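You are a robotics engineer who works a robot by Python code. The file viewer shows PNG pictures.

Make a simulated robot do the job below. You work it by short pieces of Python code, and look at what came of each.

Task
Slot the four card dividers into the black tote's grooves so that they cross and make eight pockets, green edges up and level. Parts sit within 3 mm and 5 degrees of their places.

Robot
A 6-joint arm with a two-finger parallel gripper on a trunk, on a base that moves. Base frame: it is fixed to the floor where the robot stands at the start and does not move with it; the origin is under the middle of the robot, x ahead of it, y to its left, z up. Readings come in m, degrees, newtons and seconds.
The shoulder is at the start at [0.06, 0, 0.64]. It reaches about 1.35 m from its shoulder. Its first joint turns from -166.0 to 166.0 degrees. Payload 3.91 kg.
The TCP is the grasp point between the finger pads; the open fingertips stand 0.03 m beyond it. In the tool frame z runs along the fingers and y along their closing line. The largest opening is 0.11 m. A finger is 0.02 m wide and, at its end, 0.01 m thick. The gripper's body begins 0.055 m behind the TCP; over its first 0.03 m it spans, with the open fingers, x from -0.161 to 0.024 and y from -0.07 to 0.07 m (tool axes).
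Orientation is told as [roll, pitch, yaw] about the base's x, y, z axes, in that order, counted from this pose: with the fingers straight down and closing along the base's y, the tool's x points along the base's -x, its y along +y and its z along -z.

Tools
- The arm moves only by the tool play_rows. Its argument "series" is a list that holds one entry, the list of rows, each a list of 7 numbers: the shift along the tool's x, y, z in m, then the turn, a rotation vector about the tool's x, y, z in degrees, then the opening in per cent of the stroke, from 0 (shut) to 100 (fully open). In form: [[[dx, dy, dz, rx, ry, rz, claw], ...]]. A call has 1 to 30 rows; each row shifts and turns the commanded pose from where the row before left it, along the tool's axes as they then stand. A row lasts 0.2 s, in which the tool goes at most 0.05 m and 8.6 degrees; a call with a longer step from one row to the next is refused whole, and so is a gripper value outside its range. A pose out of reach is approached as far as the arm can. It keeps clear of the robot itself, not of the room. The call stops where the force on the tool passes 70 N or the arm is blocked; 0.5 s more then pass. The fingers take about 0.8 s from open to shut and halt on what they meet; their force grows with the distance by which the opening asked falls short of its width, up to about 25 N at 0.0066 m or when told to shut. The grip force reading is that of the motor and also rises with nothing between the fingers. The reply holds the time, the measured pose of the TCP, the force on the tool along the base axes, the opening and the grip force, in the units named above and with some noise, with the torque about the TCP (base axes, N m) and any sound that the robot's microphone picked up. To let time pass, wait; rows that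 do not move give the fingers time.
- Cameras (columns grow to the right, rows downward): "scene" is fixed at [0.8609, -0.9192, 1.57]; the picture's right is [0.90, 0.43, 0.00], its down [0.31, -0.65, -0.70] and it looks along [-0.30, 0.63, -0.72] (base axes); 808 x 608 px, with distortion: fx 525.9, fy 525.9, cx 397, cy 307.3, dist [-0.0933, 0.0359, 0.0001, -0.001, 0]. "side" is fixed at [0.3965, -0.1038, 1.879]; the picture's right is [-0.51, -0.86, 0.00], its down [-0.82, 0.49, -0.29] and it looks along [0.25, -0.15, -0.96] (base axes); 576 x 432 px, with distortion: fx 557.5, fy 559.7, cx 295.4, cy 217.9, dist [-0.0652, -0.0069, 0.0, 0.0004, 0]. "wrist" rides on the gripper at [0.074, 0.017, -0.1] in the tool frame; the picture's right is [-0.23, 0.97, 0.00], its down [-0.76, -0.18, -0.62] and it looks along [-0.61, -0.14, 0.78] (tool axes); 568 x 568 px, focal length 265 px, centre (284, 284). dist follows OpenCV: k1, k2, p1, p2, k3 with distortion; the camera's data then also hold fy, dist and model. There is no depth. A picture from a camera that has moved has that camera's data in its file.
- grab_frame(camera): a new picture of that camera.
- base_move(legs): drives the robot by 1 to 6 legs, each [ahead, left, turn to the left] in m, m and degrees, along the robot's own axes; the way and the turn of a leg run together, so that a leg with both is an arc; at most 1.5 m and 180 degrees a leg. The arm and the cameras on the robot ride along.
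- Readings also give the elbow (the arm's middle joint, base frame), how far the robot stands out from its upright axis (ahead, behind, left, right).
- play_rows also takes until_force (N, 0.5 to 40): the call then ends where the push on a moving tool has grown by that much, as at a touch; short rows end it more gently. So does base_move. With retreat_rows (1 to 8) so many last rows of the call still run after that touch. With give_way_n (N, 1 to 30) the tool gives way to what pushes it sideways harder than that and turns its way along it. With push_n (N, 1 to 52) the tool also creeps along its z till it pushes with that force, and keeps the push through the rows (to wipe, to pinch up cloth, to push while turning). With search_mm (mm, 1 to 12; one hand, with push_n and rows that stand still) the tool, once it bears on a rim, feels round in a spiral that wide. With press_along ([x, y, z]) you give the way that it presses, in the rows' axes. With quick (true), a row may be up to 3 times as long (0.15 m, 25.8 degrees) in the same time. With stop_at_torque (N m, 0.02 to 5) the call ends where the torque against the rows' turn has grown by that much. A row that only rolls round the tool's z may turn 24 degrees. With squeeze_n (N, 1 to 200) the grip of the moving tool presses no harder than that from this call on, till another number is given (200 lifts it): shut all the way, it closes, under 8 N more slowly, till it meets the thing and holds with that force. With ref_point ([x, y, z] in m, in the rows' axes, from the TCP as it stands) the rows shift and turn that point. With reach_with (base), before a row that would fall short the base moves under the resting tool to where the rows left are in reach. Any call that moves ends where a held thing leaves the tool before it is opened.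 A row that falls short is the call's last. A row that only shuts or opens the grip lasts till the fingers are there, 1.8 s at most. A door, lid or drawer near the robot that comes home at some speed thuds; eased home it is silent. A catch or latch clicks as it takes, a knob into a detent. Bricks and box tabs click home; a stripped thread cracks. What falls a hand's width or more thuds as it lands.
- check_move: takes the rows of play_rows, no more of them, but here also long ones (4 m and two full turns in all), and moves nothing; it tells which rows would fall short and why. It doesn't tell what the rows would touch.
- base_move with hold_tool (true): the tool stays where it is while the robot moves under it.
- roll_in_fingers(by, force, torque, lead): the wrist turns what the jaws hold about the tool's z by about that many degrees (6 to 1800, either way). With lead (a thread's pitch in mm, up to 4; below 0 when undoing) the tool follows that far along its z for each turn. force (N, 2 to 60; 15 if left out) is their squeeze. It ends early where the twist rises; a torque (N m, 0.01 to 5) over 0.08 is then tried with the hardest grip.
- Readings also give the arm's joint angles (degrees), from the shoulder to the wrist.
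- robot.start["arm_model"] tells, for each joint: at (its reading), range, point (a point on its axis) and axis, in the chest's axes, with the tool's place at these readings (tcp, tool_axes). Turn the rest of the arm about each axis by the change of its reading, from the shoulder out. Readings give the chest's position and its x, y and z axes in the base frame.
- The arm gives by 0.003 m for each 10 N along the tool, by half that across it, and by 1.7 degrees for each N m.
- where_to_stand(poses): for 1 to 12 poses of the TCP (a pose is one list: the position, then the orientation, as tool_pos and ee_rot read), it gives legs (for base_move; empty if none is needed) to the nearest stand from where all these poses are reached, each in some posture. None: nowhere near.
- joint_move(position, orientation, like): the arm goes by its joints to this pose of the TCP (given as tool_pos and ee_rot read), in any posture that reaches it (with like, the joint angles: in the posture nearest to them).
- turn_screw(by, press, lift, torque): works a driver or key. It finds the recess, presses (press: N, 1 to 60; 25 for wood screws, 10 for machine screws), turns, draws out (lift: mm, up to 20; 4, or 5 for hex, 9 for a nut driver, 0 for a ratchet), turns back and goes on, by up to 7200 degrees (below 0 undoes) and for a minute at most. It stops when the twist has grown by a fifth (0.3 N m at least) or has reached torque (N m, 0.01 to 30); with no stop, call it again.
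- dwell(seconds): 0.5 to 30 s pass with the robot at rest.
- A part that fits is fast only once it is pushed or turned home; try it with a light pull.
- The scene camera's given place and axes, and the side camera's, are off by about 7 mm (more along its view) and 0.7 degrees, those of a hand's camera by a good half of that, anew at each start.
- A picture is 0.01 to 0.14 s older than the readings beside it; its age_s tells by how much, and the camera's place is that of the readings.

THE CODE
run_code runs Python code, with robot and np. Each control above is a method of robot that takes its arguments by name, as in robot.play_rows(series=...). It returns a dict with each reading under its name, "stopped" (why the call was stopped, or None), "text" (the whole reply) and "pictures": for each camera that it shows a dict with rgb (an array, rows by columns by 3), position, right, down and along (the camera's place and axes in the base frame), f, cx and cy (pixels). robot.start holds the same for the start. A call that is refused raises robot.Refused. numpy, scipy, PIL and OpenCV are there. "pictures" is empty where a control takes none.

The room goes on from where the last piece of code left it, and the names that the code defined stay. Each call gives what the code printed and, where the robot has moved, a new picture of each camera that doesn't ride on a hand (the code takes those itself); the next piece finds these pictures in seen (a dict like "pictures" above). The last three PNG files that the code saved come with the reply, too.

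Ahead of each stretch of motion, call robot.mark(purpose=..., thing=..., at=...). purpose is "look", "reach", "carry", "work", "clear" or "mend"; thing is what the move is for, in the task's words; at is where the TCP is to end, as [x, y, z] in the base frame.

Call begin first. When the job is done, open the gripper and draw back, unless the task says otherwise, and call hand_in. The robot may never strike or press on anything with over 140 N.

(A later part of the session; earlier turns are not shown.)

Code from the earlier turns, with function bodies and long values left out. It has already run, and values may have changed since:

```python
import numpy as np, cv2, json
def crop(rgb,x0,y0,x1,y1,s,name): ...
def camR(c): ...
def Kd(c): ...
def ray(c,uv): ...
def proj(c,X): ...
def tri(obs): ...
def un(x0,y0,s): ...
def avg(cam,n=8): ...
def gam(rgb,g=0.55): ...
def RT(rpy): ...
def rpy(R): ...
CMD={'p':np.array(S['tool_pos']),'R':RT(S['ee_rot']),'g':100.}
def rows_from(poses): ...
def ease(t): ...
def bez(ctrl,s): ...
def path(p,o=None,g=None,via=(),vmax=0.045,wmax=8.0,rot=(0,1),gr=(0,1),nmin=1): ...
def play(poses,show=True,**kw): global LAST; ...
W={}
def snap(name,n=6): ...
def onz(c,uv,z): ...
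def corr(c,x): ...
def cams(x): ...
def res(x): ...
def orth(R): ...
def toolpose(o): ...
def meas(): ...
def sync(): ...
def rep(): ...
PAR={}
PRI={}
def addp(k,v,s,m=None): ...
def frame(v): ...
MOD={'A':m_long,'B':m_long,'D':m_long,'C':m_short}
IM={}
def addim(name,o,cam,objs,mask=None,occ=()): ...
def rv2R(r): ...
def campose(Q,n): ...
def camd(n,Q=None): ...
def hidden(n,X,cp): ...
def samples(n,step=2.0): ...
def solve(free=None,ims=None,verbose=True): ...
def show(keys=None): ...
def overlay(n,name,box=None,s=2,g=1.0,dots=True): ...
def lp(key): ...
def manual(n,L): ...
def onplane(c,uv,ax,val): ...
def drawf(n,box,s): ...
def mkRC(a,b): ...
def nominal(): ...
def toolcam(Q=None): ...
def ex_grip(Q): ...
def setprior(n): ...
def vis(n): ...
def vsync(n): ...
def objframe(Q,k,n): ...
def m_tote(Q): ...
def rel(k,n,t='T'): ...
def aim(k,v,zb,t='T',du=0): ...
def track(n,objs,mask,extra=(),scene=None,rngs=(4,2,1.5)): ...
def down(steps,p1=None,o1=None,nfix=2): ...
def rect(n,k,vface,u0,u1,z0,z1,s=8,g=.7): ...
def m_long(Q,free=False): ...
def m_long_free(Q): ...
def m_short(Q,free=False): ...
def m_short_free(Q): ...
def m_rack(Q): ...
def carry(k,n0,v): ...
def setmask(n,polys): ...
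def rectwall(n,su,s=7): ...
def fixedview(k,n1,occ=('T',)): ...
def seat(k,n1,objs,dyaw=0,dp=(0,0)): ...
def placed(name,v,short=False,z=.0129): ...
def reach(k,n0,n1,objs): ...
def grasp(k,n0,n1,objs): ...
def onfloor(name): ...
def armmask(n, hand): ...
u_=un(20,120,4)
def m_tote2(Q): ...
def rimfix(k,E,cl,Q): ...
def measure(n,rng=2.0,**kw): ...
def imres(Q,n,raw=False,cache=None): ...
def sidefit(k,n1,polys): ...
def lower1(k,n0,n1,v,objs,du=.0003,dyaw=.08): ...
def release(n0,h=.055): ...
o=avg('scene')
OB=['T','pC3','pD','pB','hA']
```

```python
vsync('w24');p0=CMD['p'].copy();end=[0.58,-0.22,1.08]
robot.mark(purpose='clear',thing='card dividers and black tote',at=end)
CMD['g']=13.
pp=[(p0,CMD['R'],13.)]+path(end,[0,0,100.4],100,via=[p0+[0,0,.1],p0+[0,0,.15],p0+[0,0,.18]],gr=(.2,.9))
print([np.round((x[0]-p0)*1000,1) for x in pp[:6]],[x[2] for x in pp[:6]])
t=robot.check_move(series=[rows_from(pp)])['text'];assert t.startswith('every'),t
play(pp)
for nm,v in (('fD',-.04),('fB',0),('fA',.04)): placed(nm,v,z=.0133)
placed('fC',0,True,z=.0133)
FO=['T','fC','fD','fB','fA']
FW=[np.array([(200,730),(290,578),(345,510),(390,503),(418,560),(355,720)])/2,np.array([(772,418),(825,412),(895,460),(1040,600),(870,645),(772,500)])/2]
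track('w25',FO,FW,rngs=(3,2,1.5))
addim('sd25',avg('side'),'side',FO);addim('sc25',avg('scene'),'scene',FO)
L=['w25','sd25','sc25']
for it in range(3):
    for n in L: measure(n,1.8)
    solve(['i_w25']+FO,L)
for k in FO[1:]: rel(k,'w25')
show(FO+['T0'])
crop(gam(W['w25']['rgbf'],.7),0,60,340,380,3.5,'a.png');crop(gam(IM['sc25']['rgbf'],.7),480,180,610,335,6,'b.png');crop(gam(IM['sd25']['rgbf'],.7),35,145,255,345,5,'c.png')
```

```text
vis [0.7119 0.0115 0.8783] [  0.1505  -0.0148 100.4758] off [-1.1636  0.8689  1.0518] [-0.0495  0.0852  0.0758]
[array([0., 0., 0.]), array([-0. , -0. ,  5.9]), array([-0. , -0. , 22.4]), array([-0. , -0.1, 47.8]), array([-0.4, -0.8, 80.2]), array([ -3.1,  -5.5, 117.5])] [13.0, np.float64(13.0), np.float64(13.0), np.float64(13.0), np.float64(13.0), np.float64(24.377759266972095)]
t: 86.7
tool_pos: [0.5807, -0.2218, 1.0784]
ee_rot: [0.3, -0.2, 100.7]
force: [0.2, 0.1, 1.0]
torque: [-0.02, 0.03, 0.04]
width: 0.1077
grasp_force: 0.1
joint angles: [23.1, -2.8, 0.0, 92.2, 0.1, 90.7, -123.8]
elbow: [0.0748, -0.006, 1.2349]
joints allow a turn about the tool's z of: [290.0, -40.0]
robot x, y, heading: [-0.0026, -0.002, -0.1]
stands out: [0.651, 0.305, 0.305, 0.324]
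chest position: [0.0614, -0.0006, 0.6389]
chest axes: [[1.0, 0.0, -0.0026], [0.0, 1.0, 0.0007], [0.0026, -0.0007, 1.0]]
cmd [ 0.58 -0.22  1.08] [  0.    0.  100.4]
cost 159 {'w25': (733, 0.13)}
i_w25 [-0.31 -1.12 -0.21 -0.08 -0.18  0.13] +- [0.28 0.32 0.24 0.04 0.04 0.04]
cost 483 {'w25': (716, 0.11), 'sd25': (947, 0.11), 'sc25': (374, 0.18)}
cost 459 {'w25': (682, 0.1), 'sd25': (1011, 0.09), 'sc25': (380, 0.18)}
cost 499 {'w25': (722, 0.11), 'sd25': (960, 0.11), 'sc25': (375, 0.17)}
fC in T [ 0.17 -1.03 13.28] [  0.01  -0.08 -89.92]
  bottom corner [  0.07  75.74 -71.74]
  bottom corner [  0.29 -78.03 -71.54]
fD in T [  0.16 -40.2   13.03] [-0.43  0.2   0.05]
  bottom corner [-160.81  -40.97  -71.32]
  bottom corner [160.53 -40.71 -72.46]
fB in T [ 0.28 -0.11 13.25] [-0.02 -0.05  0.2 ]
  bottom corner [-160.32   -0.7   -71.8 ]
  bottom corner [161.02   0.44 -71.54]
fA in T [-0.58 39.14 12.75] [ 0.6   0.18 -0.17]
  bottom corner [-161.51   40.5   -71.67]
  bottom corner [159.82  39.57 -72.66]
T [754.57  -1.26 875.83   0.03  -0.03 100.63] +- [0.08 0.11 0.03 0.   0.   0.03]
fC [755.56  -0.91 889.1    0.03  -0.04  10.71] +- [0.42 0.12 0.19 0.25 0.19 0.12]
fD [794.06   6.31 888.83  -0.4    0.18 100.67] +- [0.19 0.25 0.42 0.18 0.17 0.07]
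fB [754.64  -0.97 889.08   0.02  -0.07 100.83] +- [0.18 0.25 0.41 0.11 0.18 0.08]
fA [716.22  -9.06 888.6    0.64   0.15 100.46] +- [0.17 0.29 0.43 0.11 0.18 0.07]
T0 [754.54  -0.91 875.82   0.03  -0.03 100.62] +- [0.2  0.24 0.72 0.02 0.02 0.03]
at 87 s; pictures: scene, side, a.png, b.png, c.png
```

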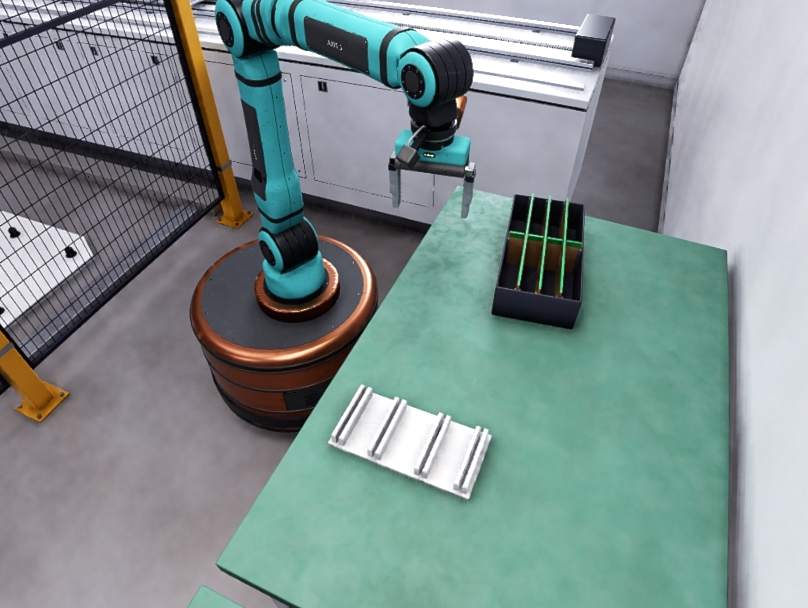

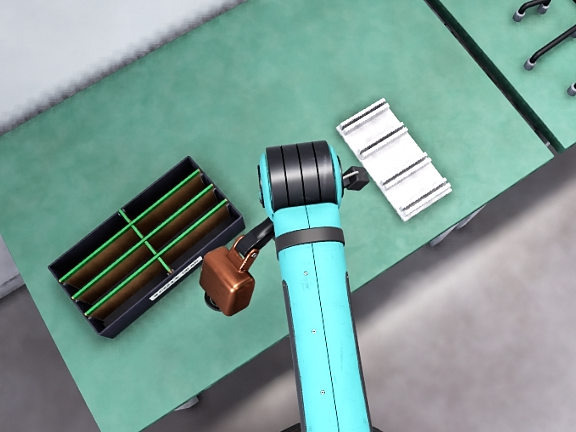

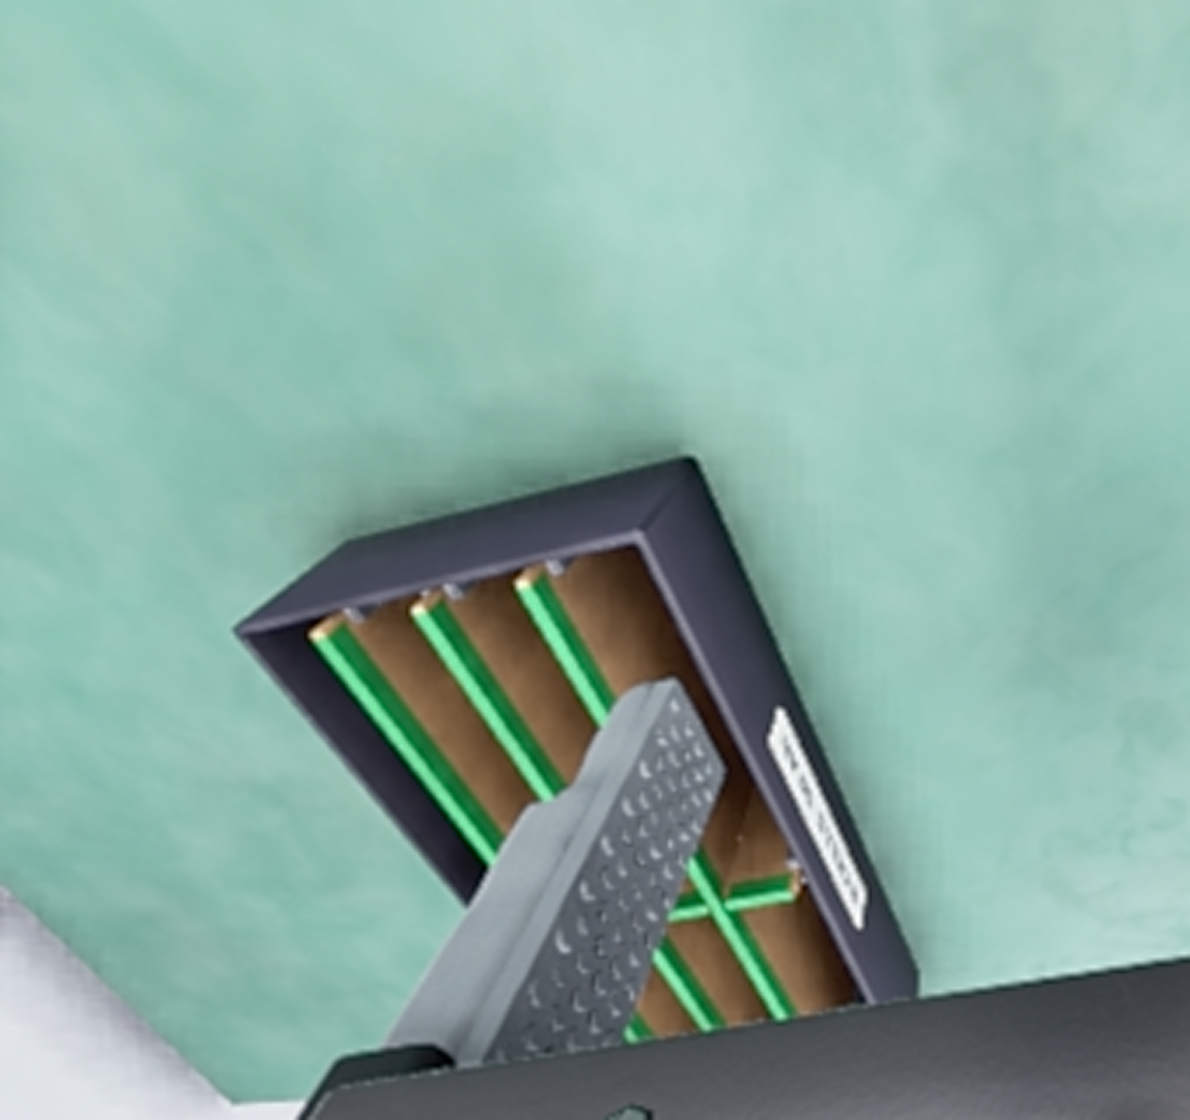

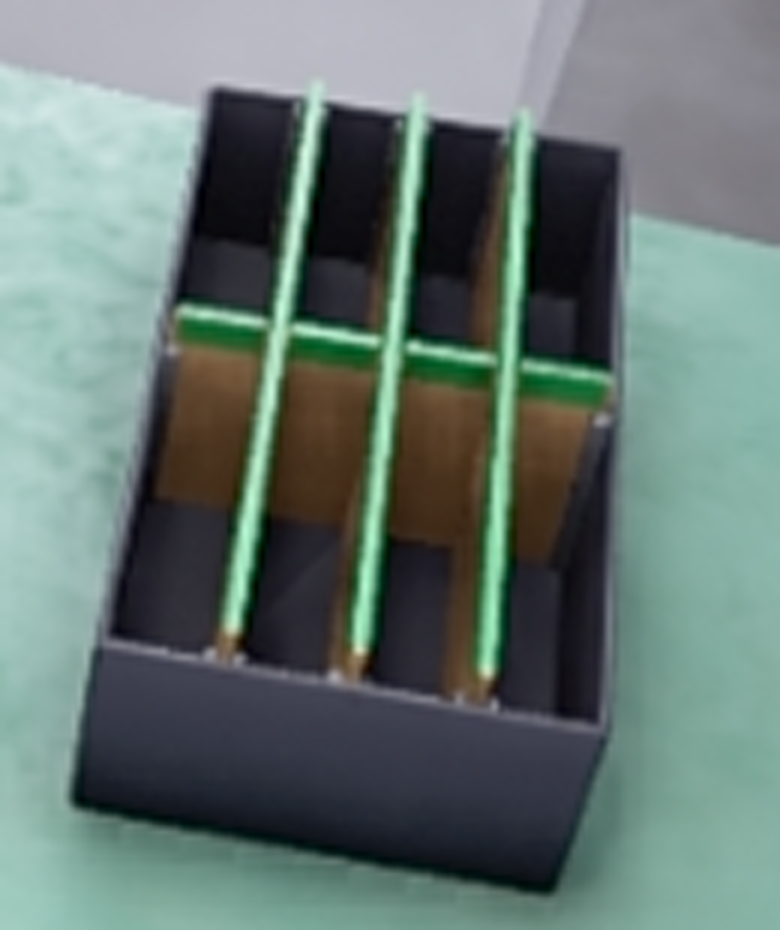

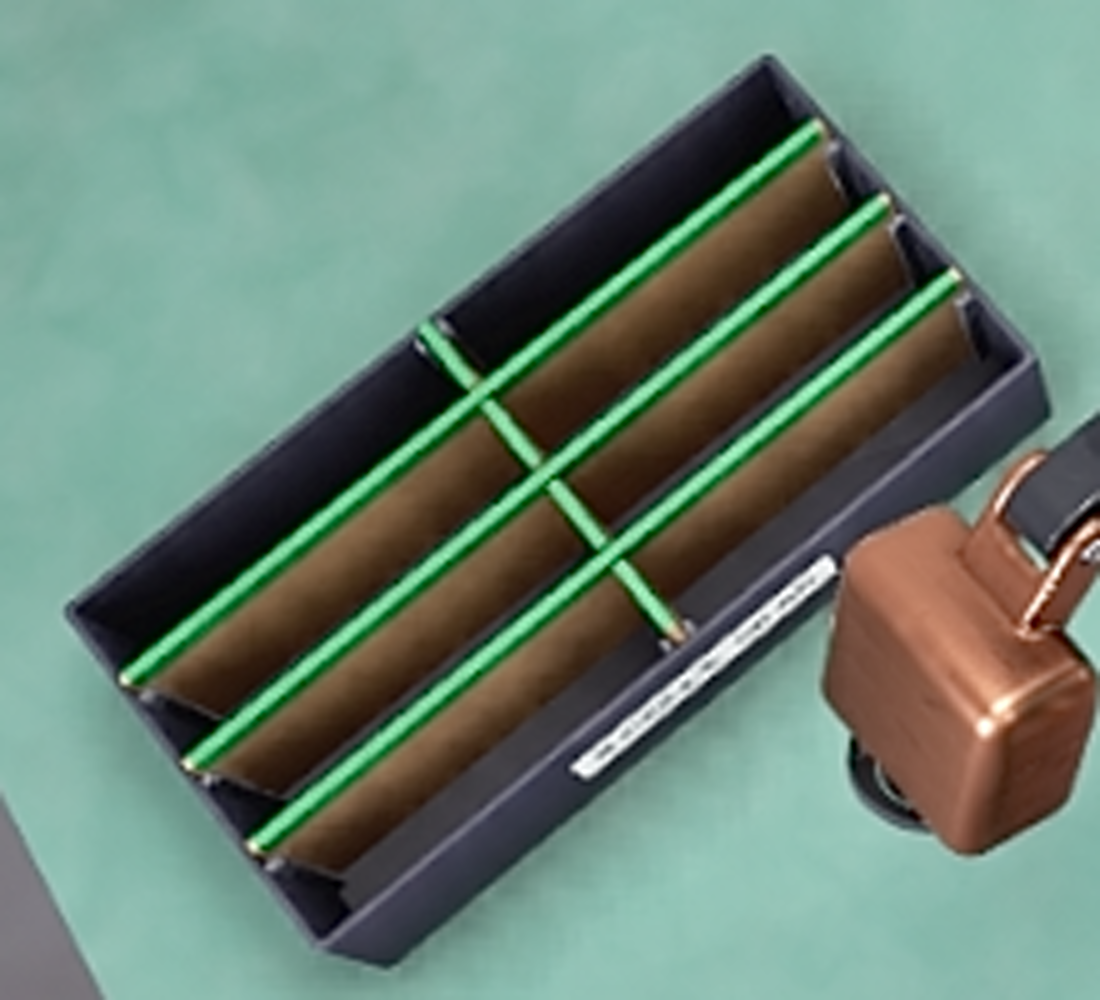

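Request:
hand_in()

```text
Handed in.
```

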